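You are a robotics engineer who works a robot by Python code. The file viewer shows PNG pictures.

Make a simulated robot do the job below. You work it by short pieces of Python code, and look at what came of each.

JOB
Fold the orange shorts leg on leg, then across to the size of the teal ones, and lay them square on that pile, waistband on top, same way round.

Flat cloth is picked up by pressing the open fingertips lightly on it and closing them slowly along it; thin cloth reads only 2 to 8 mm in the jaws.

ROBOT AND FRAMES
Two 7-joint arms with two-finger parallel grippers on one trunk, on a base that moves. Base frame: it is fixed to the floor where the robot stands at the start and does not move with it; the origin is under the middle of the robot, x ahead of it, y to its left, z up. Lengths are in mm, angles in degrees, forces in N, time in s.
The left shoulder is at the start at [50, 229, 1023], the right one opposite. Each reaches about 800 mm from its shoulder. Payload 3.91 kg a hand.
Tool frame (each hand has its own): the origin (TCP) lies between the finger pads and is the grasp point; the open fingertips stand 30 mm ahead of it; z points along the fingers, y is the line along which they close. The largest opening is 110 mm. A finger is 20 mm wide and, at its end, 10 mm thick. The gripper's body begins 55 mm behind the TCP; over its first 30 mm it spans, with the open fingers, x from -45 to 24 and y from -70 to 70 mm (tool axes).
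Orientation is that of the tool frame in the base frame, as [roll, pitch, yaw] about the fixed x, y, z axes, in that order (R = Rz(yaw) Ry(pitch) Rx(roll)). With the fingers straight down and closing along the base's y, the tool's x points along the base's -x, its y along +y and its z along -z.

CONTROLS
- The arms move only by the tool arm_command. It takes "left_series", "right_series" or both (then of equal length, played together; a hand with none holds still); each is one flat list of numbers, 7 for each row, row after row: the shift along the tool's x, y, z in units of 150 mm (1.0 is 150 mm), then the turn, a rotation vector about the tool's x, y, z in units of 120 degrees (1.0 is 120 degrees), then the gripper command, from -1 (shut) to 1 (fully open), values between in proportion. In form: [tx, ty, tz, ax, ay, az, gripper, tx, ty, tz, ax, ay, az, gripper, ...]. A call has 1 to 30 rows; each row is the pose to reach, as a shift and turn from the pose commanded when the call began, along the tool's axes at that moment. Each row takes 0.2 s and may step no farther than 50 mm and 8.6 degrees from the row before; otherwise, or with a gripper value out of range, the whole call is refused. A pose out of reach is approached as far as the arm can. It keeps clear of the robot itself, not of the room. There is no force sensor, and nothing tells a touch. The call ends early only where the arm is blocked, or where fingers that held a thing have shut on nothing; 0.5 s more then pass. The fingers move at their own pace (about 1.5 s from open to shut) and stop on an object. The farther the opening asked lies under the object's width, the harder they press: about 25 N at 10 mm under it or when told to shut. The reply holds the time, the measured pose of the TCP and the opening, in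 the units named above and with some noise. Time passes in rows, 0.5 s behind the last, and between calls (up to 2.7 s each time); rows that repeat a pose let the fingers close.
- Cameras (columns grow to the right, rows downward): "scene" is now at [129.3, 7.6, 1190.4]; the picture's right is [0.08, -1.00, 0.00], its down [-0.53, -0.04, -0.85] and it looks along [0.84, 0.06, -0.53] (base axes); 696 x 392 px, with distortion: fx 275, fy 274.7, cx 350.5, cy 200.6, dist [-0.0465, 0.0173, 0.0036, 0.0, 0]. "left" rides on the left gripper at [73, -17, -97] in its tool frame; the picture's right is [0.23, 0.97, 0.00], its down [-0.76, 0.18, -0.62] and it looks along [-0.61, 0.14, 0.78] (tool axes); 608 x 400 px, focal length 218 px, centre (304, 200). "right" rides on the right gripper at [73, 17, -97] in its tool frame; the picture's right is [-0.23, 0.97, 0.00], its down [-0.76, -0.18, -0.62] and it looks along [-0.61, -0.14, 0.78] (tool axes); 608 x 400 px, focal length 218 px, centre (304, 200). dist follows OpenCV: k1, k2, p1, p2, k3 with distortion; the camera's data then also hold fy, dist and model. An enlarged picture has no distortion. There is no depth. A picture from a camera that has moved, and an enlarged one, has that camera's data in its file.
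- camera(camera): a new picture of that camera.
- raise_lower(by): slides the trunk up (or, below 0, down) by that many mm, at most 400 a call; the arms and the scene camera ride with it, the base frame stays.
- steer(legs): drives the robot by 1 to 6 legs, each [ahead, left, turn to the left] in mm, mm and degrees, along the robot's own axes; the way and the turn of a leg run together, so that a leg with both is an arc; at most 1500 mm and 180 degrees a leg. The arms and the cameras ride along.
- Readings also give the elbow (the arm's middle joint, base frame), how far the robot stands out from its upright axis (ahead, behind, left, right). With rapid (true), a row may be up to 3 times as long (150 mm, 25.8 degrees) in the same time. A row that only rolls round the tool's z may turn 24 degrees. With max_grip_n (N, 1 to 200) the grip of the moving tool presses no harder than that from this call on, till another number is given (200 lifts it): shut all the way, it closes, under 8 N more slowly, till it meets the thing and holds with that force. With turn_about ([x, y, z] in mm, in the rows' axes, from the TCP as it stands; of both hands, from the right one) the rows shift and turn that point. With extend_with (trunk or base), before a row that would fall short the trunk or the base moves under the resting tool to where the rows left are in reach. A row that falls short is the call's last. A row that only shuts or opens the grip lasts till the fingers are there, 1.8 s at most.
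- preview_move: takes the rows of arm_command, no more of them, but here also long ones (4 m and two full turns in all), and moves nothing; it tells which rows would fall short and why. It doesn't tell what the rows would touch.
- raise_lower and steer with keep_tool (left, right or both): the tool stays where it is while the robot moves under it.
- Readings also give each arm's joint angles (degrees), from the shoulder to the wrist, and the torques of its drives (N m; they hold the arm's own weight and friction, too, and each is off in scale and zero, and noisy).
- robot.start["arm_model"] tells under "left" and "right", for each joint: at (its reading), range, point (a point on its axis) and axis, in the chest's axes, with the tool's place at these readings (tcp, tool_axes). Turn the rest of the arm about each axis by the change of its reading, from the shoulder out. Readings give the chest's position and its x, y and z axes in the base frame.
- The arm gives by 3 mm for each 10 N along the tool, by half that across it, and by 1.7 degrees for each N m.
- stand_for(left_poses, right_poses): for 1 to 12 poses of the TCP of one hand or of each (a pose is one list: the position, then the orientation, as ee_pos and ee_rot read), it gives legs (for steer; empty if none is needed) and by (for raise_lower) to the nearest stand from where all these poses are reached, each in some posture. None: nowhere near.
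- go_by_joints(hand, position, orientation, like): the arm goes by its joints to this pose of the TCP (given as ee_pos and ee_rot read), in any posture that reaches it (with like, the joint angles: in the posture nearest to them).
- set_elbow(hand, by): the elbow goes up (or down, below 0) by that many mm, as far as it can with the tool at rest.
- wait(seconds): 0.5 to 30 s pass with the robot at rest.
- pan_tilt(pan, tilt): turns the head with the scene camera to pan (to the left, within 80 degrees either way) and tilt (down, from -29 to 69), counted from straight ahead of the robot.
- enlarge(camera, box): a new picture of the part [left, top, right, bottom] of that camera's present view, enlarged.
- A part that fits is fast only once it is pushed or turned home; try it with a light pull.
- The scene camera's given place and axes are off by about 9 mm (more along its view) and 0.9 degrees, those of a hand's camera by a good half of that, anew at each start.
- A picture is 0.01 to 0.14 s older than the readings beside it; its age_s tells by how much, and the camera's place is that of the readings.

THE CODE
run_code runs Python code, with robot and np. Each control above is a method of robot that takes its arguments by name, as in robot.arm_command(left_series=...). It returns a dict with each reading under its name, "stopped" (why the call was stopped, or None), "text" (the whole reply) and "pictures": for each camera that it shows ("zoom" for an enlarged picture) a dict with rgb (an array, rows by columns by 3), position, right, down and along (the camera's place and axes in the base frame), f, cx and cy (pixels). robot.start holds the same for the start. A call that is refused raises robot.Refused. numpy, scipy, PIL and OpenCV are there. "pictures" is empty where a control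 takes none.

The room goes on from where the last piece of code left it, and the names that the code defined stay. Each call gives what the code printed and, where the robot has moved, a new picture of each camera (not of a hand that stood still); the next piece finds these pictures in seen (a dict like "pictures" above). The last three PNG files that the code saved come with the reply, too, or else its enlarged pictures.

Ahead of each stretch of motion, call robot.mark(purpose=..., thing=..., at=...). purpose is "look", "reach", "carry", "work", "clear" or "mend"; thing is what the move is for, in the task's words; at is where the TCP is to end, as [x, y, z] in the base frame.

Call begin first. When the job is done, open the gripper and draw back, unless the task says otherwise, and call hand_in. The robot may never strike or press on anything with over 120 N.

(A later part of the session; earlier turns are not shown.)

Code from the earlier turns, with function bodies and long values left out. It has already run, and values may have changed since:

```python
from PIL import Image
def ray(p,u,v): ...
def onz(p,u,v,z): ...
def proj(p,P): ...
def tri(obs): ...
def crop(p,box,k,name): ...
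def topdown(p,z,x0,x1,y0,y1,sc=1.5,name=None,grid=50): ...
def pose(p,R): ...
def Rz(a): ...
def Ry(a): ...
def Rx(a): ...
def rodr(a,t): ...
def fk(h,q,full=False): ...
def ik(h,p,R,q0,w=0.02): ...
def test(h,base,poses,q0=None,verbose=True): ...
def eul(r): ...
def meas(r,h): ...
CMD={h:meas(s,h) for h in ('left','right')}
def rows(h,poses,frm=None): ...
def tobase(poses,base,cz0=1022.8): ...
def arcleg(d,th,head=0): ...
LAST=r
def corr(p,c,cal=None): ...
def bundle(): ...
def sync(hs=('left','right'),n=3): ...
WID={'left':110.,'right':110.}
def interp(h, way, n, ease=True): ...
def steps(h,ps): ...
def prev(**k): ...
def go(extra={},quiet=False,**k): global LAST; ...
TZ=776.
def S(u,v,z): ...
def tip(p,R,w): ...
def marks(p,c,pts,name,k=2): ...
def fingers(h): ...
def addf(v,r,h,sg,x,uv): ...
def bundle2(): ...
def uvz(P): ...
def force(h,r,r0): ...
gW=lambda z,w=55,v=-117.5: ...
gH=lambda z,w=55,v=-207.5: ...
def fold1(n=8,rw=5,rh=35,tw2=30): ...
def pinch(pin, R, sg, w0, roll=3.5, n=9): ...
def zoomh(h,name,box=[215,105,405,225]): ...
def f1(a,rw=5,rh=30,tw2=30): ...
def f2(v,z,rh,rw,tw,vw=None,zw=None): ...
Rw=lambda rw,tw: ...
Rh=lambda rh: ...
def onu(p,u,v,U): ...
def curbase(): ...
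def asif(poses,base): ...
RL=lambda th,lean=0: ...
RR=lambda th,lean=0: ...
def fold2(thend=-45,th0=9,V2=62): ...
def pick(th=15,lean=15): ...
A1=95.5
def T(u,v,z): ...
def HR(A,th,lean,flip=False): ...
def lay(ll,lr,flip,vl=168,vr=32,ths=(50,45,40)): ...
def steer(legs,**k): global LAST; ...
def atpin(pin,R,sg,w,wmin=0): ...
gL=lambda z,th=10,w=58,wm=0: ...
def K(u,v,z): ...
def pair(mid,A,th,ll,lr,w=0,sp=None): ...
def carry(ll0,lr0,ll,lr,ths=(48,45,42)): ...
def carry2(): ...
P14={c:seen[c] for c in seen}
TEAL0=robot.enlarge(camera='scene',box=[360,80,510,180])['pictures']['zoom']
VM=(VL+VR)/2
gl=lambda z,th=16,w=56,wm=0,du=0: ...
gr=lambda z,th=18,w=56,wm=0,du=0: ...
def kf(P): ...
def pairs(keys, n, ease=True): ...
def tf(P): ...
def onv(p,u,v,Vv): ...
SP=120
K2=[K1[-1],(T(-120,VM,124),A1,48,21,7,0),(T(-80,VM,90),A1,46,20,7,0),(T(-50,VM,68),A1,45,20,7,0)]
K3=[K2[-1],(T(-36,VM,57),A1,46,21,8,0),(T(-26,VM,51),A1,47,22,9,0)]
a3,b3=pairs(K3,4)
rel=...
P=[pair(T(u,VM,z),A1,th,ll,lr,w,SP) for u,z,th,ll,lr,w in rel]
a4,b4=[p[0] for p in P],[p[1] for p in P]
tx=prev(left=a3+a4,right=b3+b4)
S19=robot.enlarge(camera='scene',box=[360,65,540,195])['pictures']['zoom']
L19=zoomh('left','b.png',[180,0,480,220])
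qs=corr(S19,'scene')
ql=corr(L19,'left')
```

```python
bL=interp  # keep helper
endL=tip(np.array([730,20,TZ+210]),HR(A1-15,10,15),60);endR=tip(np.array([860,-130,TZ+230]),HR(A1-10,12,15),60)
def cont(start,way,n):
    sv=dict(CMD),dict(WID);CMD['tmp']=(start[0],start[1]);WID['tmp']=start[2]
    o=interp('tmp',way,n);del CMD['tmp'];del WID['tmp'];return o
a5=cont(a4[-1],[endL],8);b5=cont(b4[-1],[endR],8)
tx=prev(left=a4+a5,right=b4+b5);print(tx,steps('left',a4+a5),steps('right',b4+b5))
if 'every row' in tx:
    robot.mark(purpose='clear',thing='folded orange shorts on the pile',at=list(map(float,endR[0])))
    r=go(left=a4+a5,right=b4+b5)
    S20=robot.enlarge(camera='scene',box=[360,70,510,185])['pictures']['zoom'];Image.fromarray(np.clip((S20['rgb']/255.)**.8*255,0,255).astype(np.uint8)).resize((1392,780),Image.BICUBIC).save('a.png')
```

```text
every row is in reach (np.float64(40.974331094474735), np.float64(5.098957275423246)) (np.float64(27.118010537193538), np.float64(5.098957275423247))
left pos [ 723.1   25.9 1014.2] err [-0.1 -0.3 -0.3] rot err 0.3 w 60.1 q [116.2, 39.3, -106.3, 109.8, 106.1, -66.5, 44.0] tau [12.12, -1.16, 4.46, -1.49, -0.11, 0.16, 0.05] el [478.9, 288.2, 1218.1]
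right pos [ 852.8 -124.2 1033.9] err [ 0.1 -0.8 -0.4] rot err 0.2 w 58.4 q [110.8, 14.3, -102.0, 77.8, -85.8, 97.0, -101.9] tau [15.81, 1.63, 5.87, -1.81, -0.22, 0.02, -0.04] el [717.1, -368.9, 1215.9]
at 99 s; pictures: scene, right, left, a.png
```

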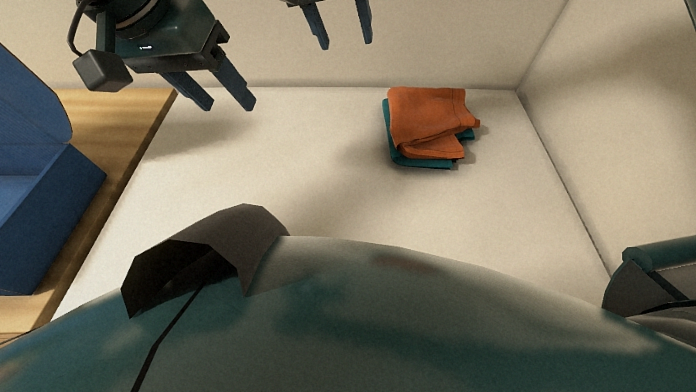

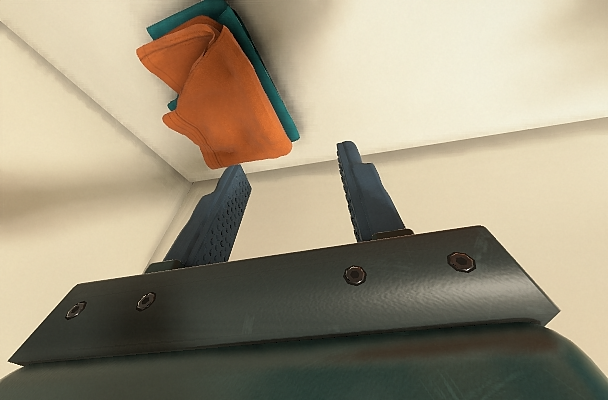

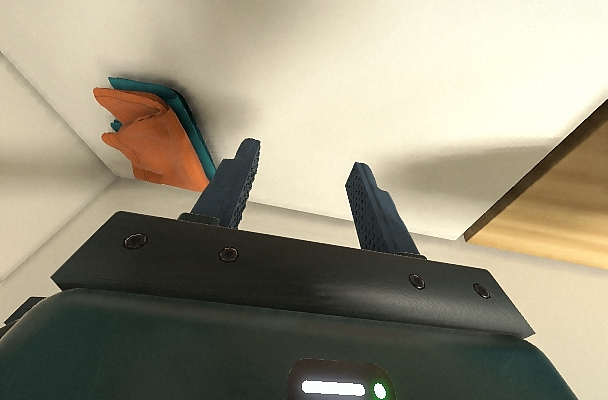

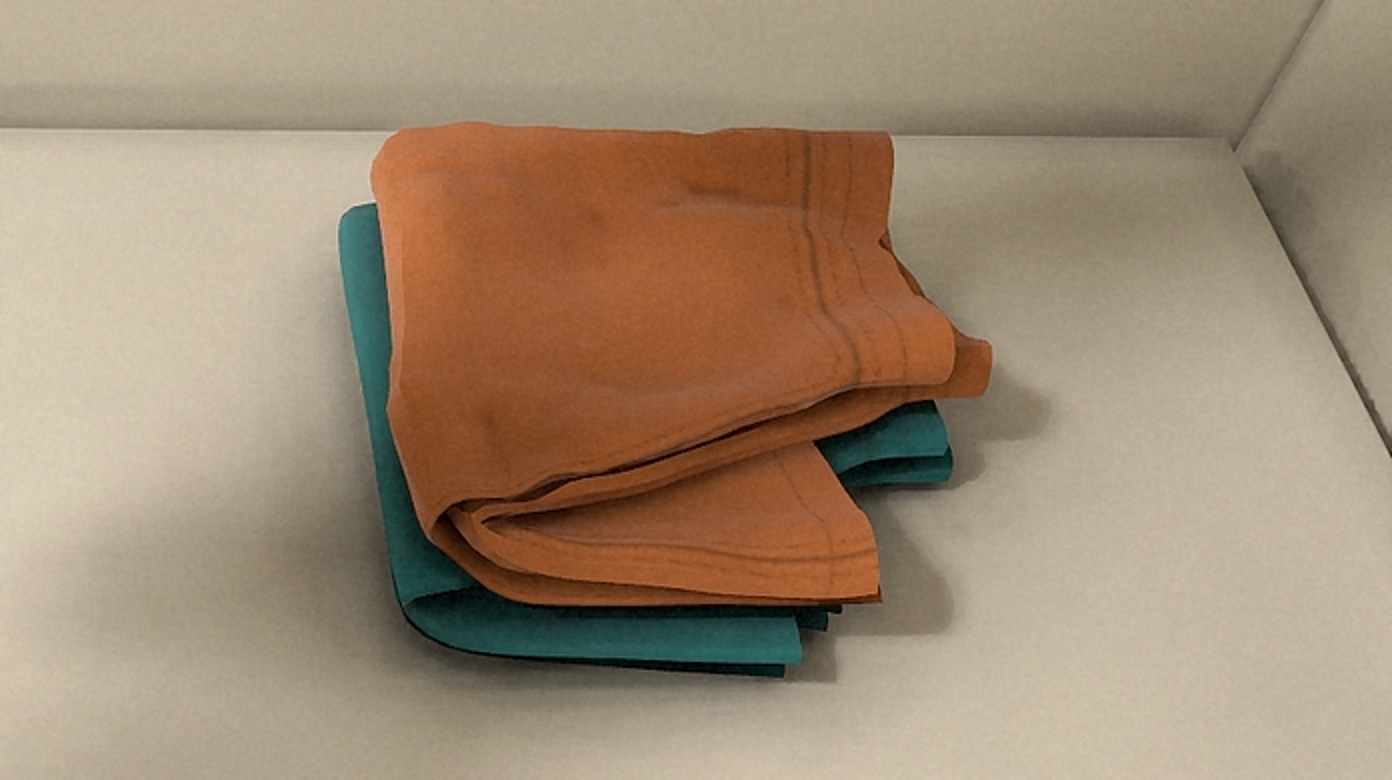

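```python
R20=zoomh('right','a.png',[100,0,360,180]);L20=zoomh('left','b.png',[70,65,260,195])
S20=robot.enlarge(camera='scene',box=[360,70,510,185])['pictures']['zoom']
a=topdown(corr(TEAL0,'scene'),803,760,1060,-450,-170,2.2,None,grid=25);b=topdown(corr(S20,'scene'),828,760,1060,-450,-170,2.2,None,grid=25)
Image.fromarray(np.hstack([a,b])).save('c.png')
```

```text
at 99 s; pictures: a.png, b.png, c.png
```

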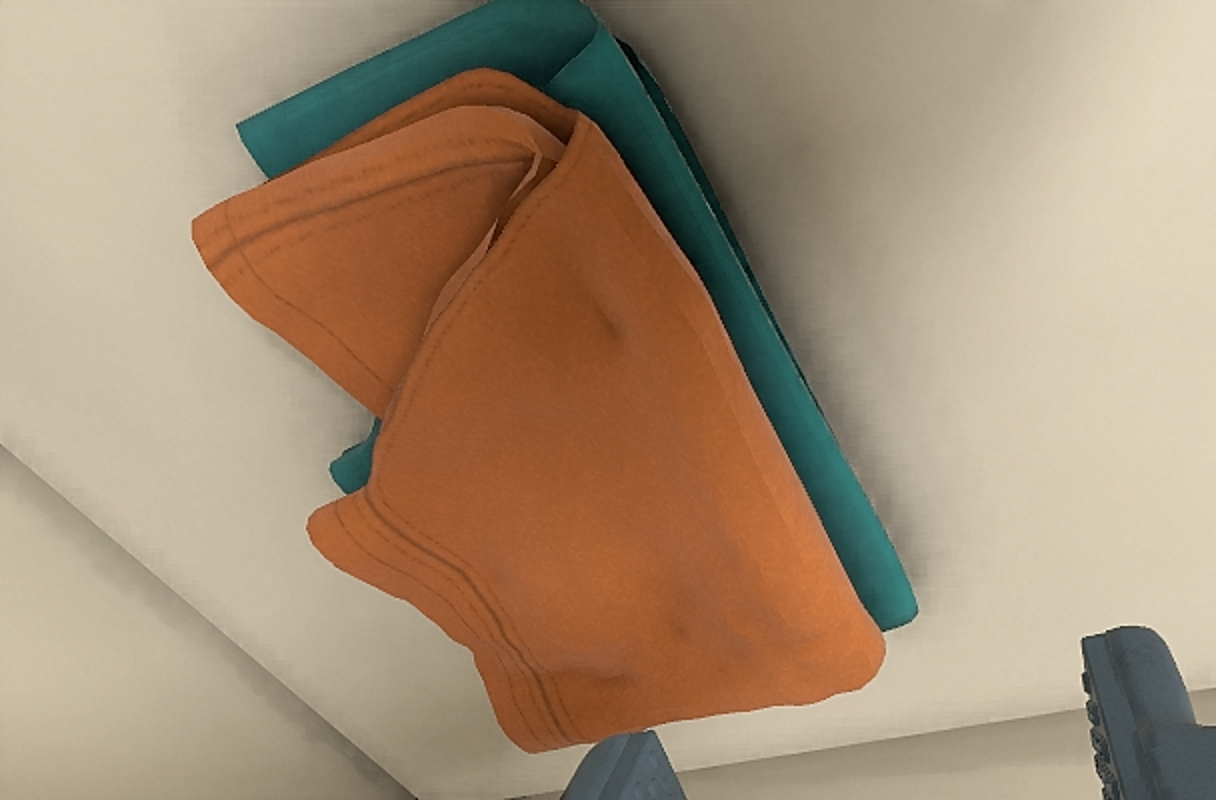

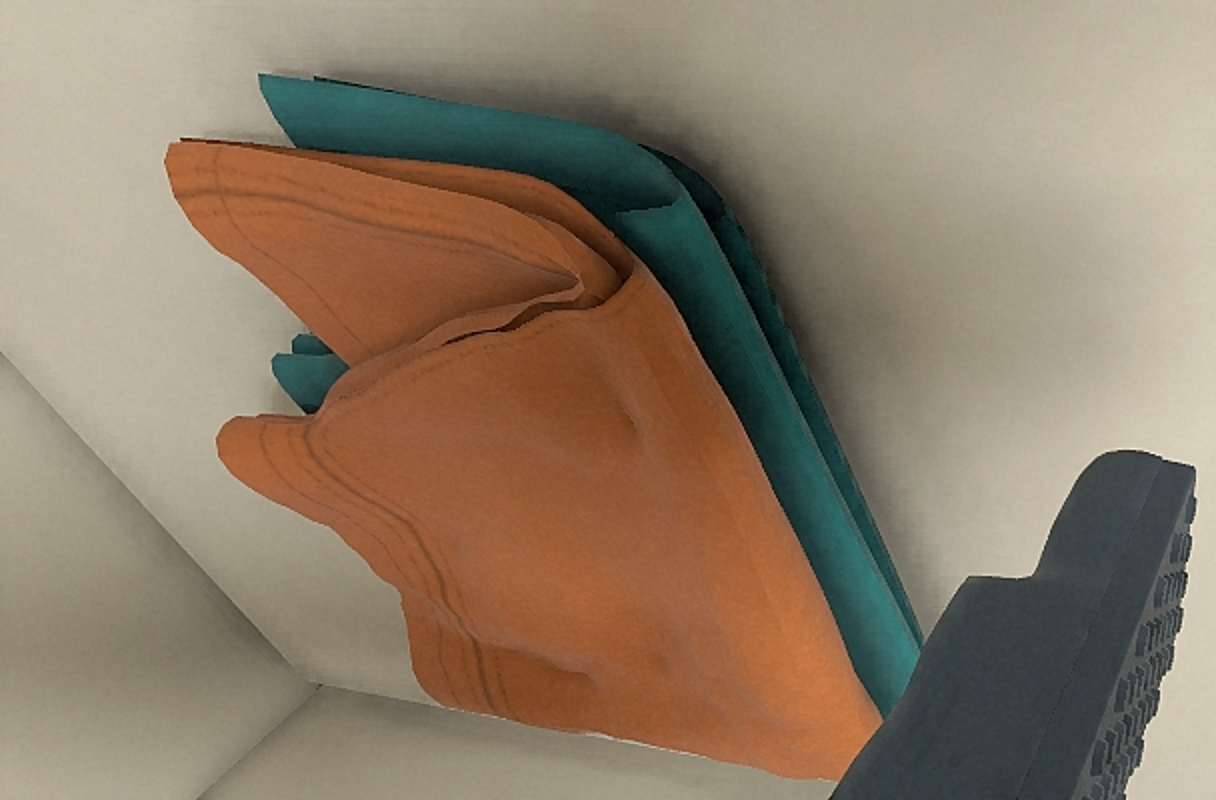

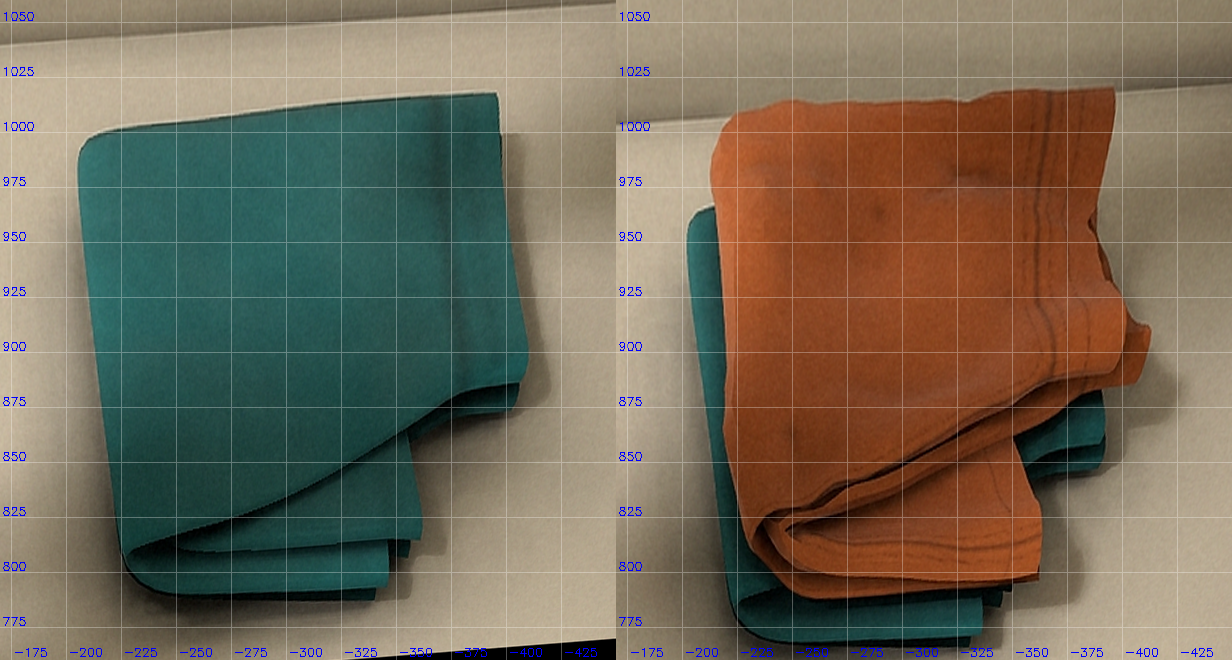

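```python
qs,qr,ql=corr(S20,'scene'),corr(R20,'right'),corr(L20,'left')
def t3(a,b,c=None):
    o=[(qs,a[0]/2,a[1]/2),(qr,b[0]/2,b[1]/2)]+([(ql,c[0]/2,c[1]/2)] if c else [])
    X,e=tri(o);return tf(X),np.abs(e).max()
print('orange nose near',t3((432,528),(578,114),(634,270)))
print('teal nose near  ',t3((405,603),(600,28),(680,197)))
print('orange nose far ',t3((378,160),(883,665)))
print('teal nose far   ',t3((342,215),(915,618)))
print('orange waist near',t3((950,378),(310,515),(222,428)))
print('teal waist near ',t3((948,450),(331,466),(273,357)))
print('orange waist far',t3((890,133),(530,752),(440,705)),'teal',tf([1017.7,-396.2,803.4]))
print('orange hem',t3((878,595),(193,222),(170,147)),'teal hem',t3((801,662),(237,126),(260,75)),'was',tf([799.3,-347.8,797.8]))
now=robot.camera(camera='scene')['pictures']['scene']
Image.fromarray(np.vstack([P14['scene']['rgb'],now['rgb']])).save('a.png')
print('box corner',proj(corr(now,'scene'),[740.3,363.8,875.4]))
```

```text
orange nose near (array([ -9.4, 182.8,  45.3]), np.float64(5.0))
teal nose near   (array([ -3.5, 192.9,  24.7]), np.float64(4.0))
orange nose far  (array([-11.8,   1.6,  44.3]), np.float64(0.5))
teal nose far    (array([-0.9,  3.8, 23. ]), np.float64(0.5))
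orange waist near (array([-181.5,  124.2,   52.5]), np.float64(5.1))
teal waist near  (array([-192.2,  126.1,   20.2]), np.float64(2.2))
orange waist far (array([-192.9,    0.2,   51.7]), np.float64(1.1)) teal [-191.9    1.7   27.4]
orange hem (array([-144.7,  201.9,   36.1]), np.float64(4.9)) teal hem (array([-124.7,  212.9,   17.2]), np.float64(3.8)) was [-122.8  214.5   21.8]
box corner [ 69.5 142.6]
at 99 s; pictures: a.png
```

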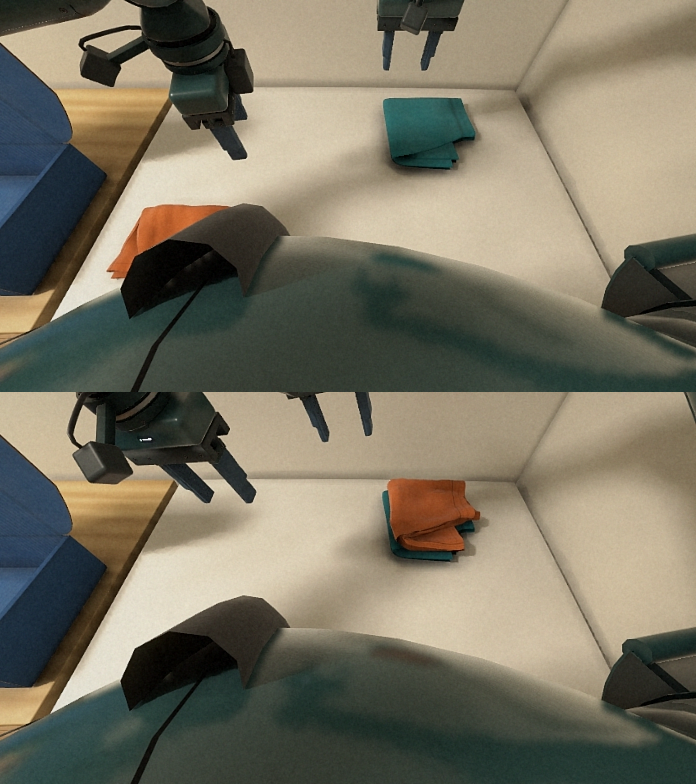

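Request:
hand_in()

```text
Handed in.
```

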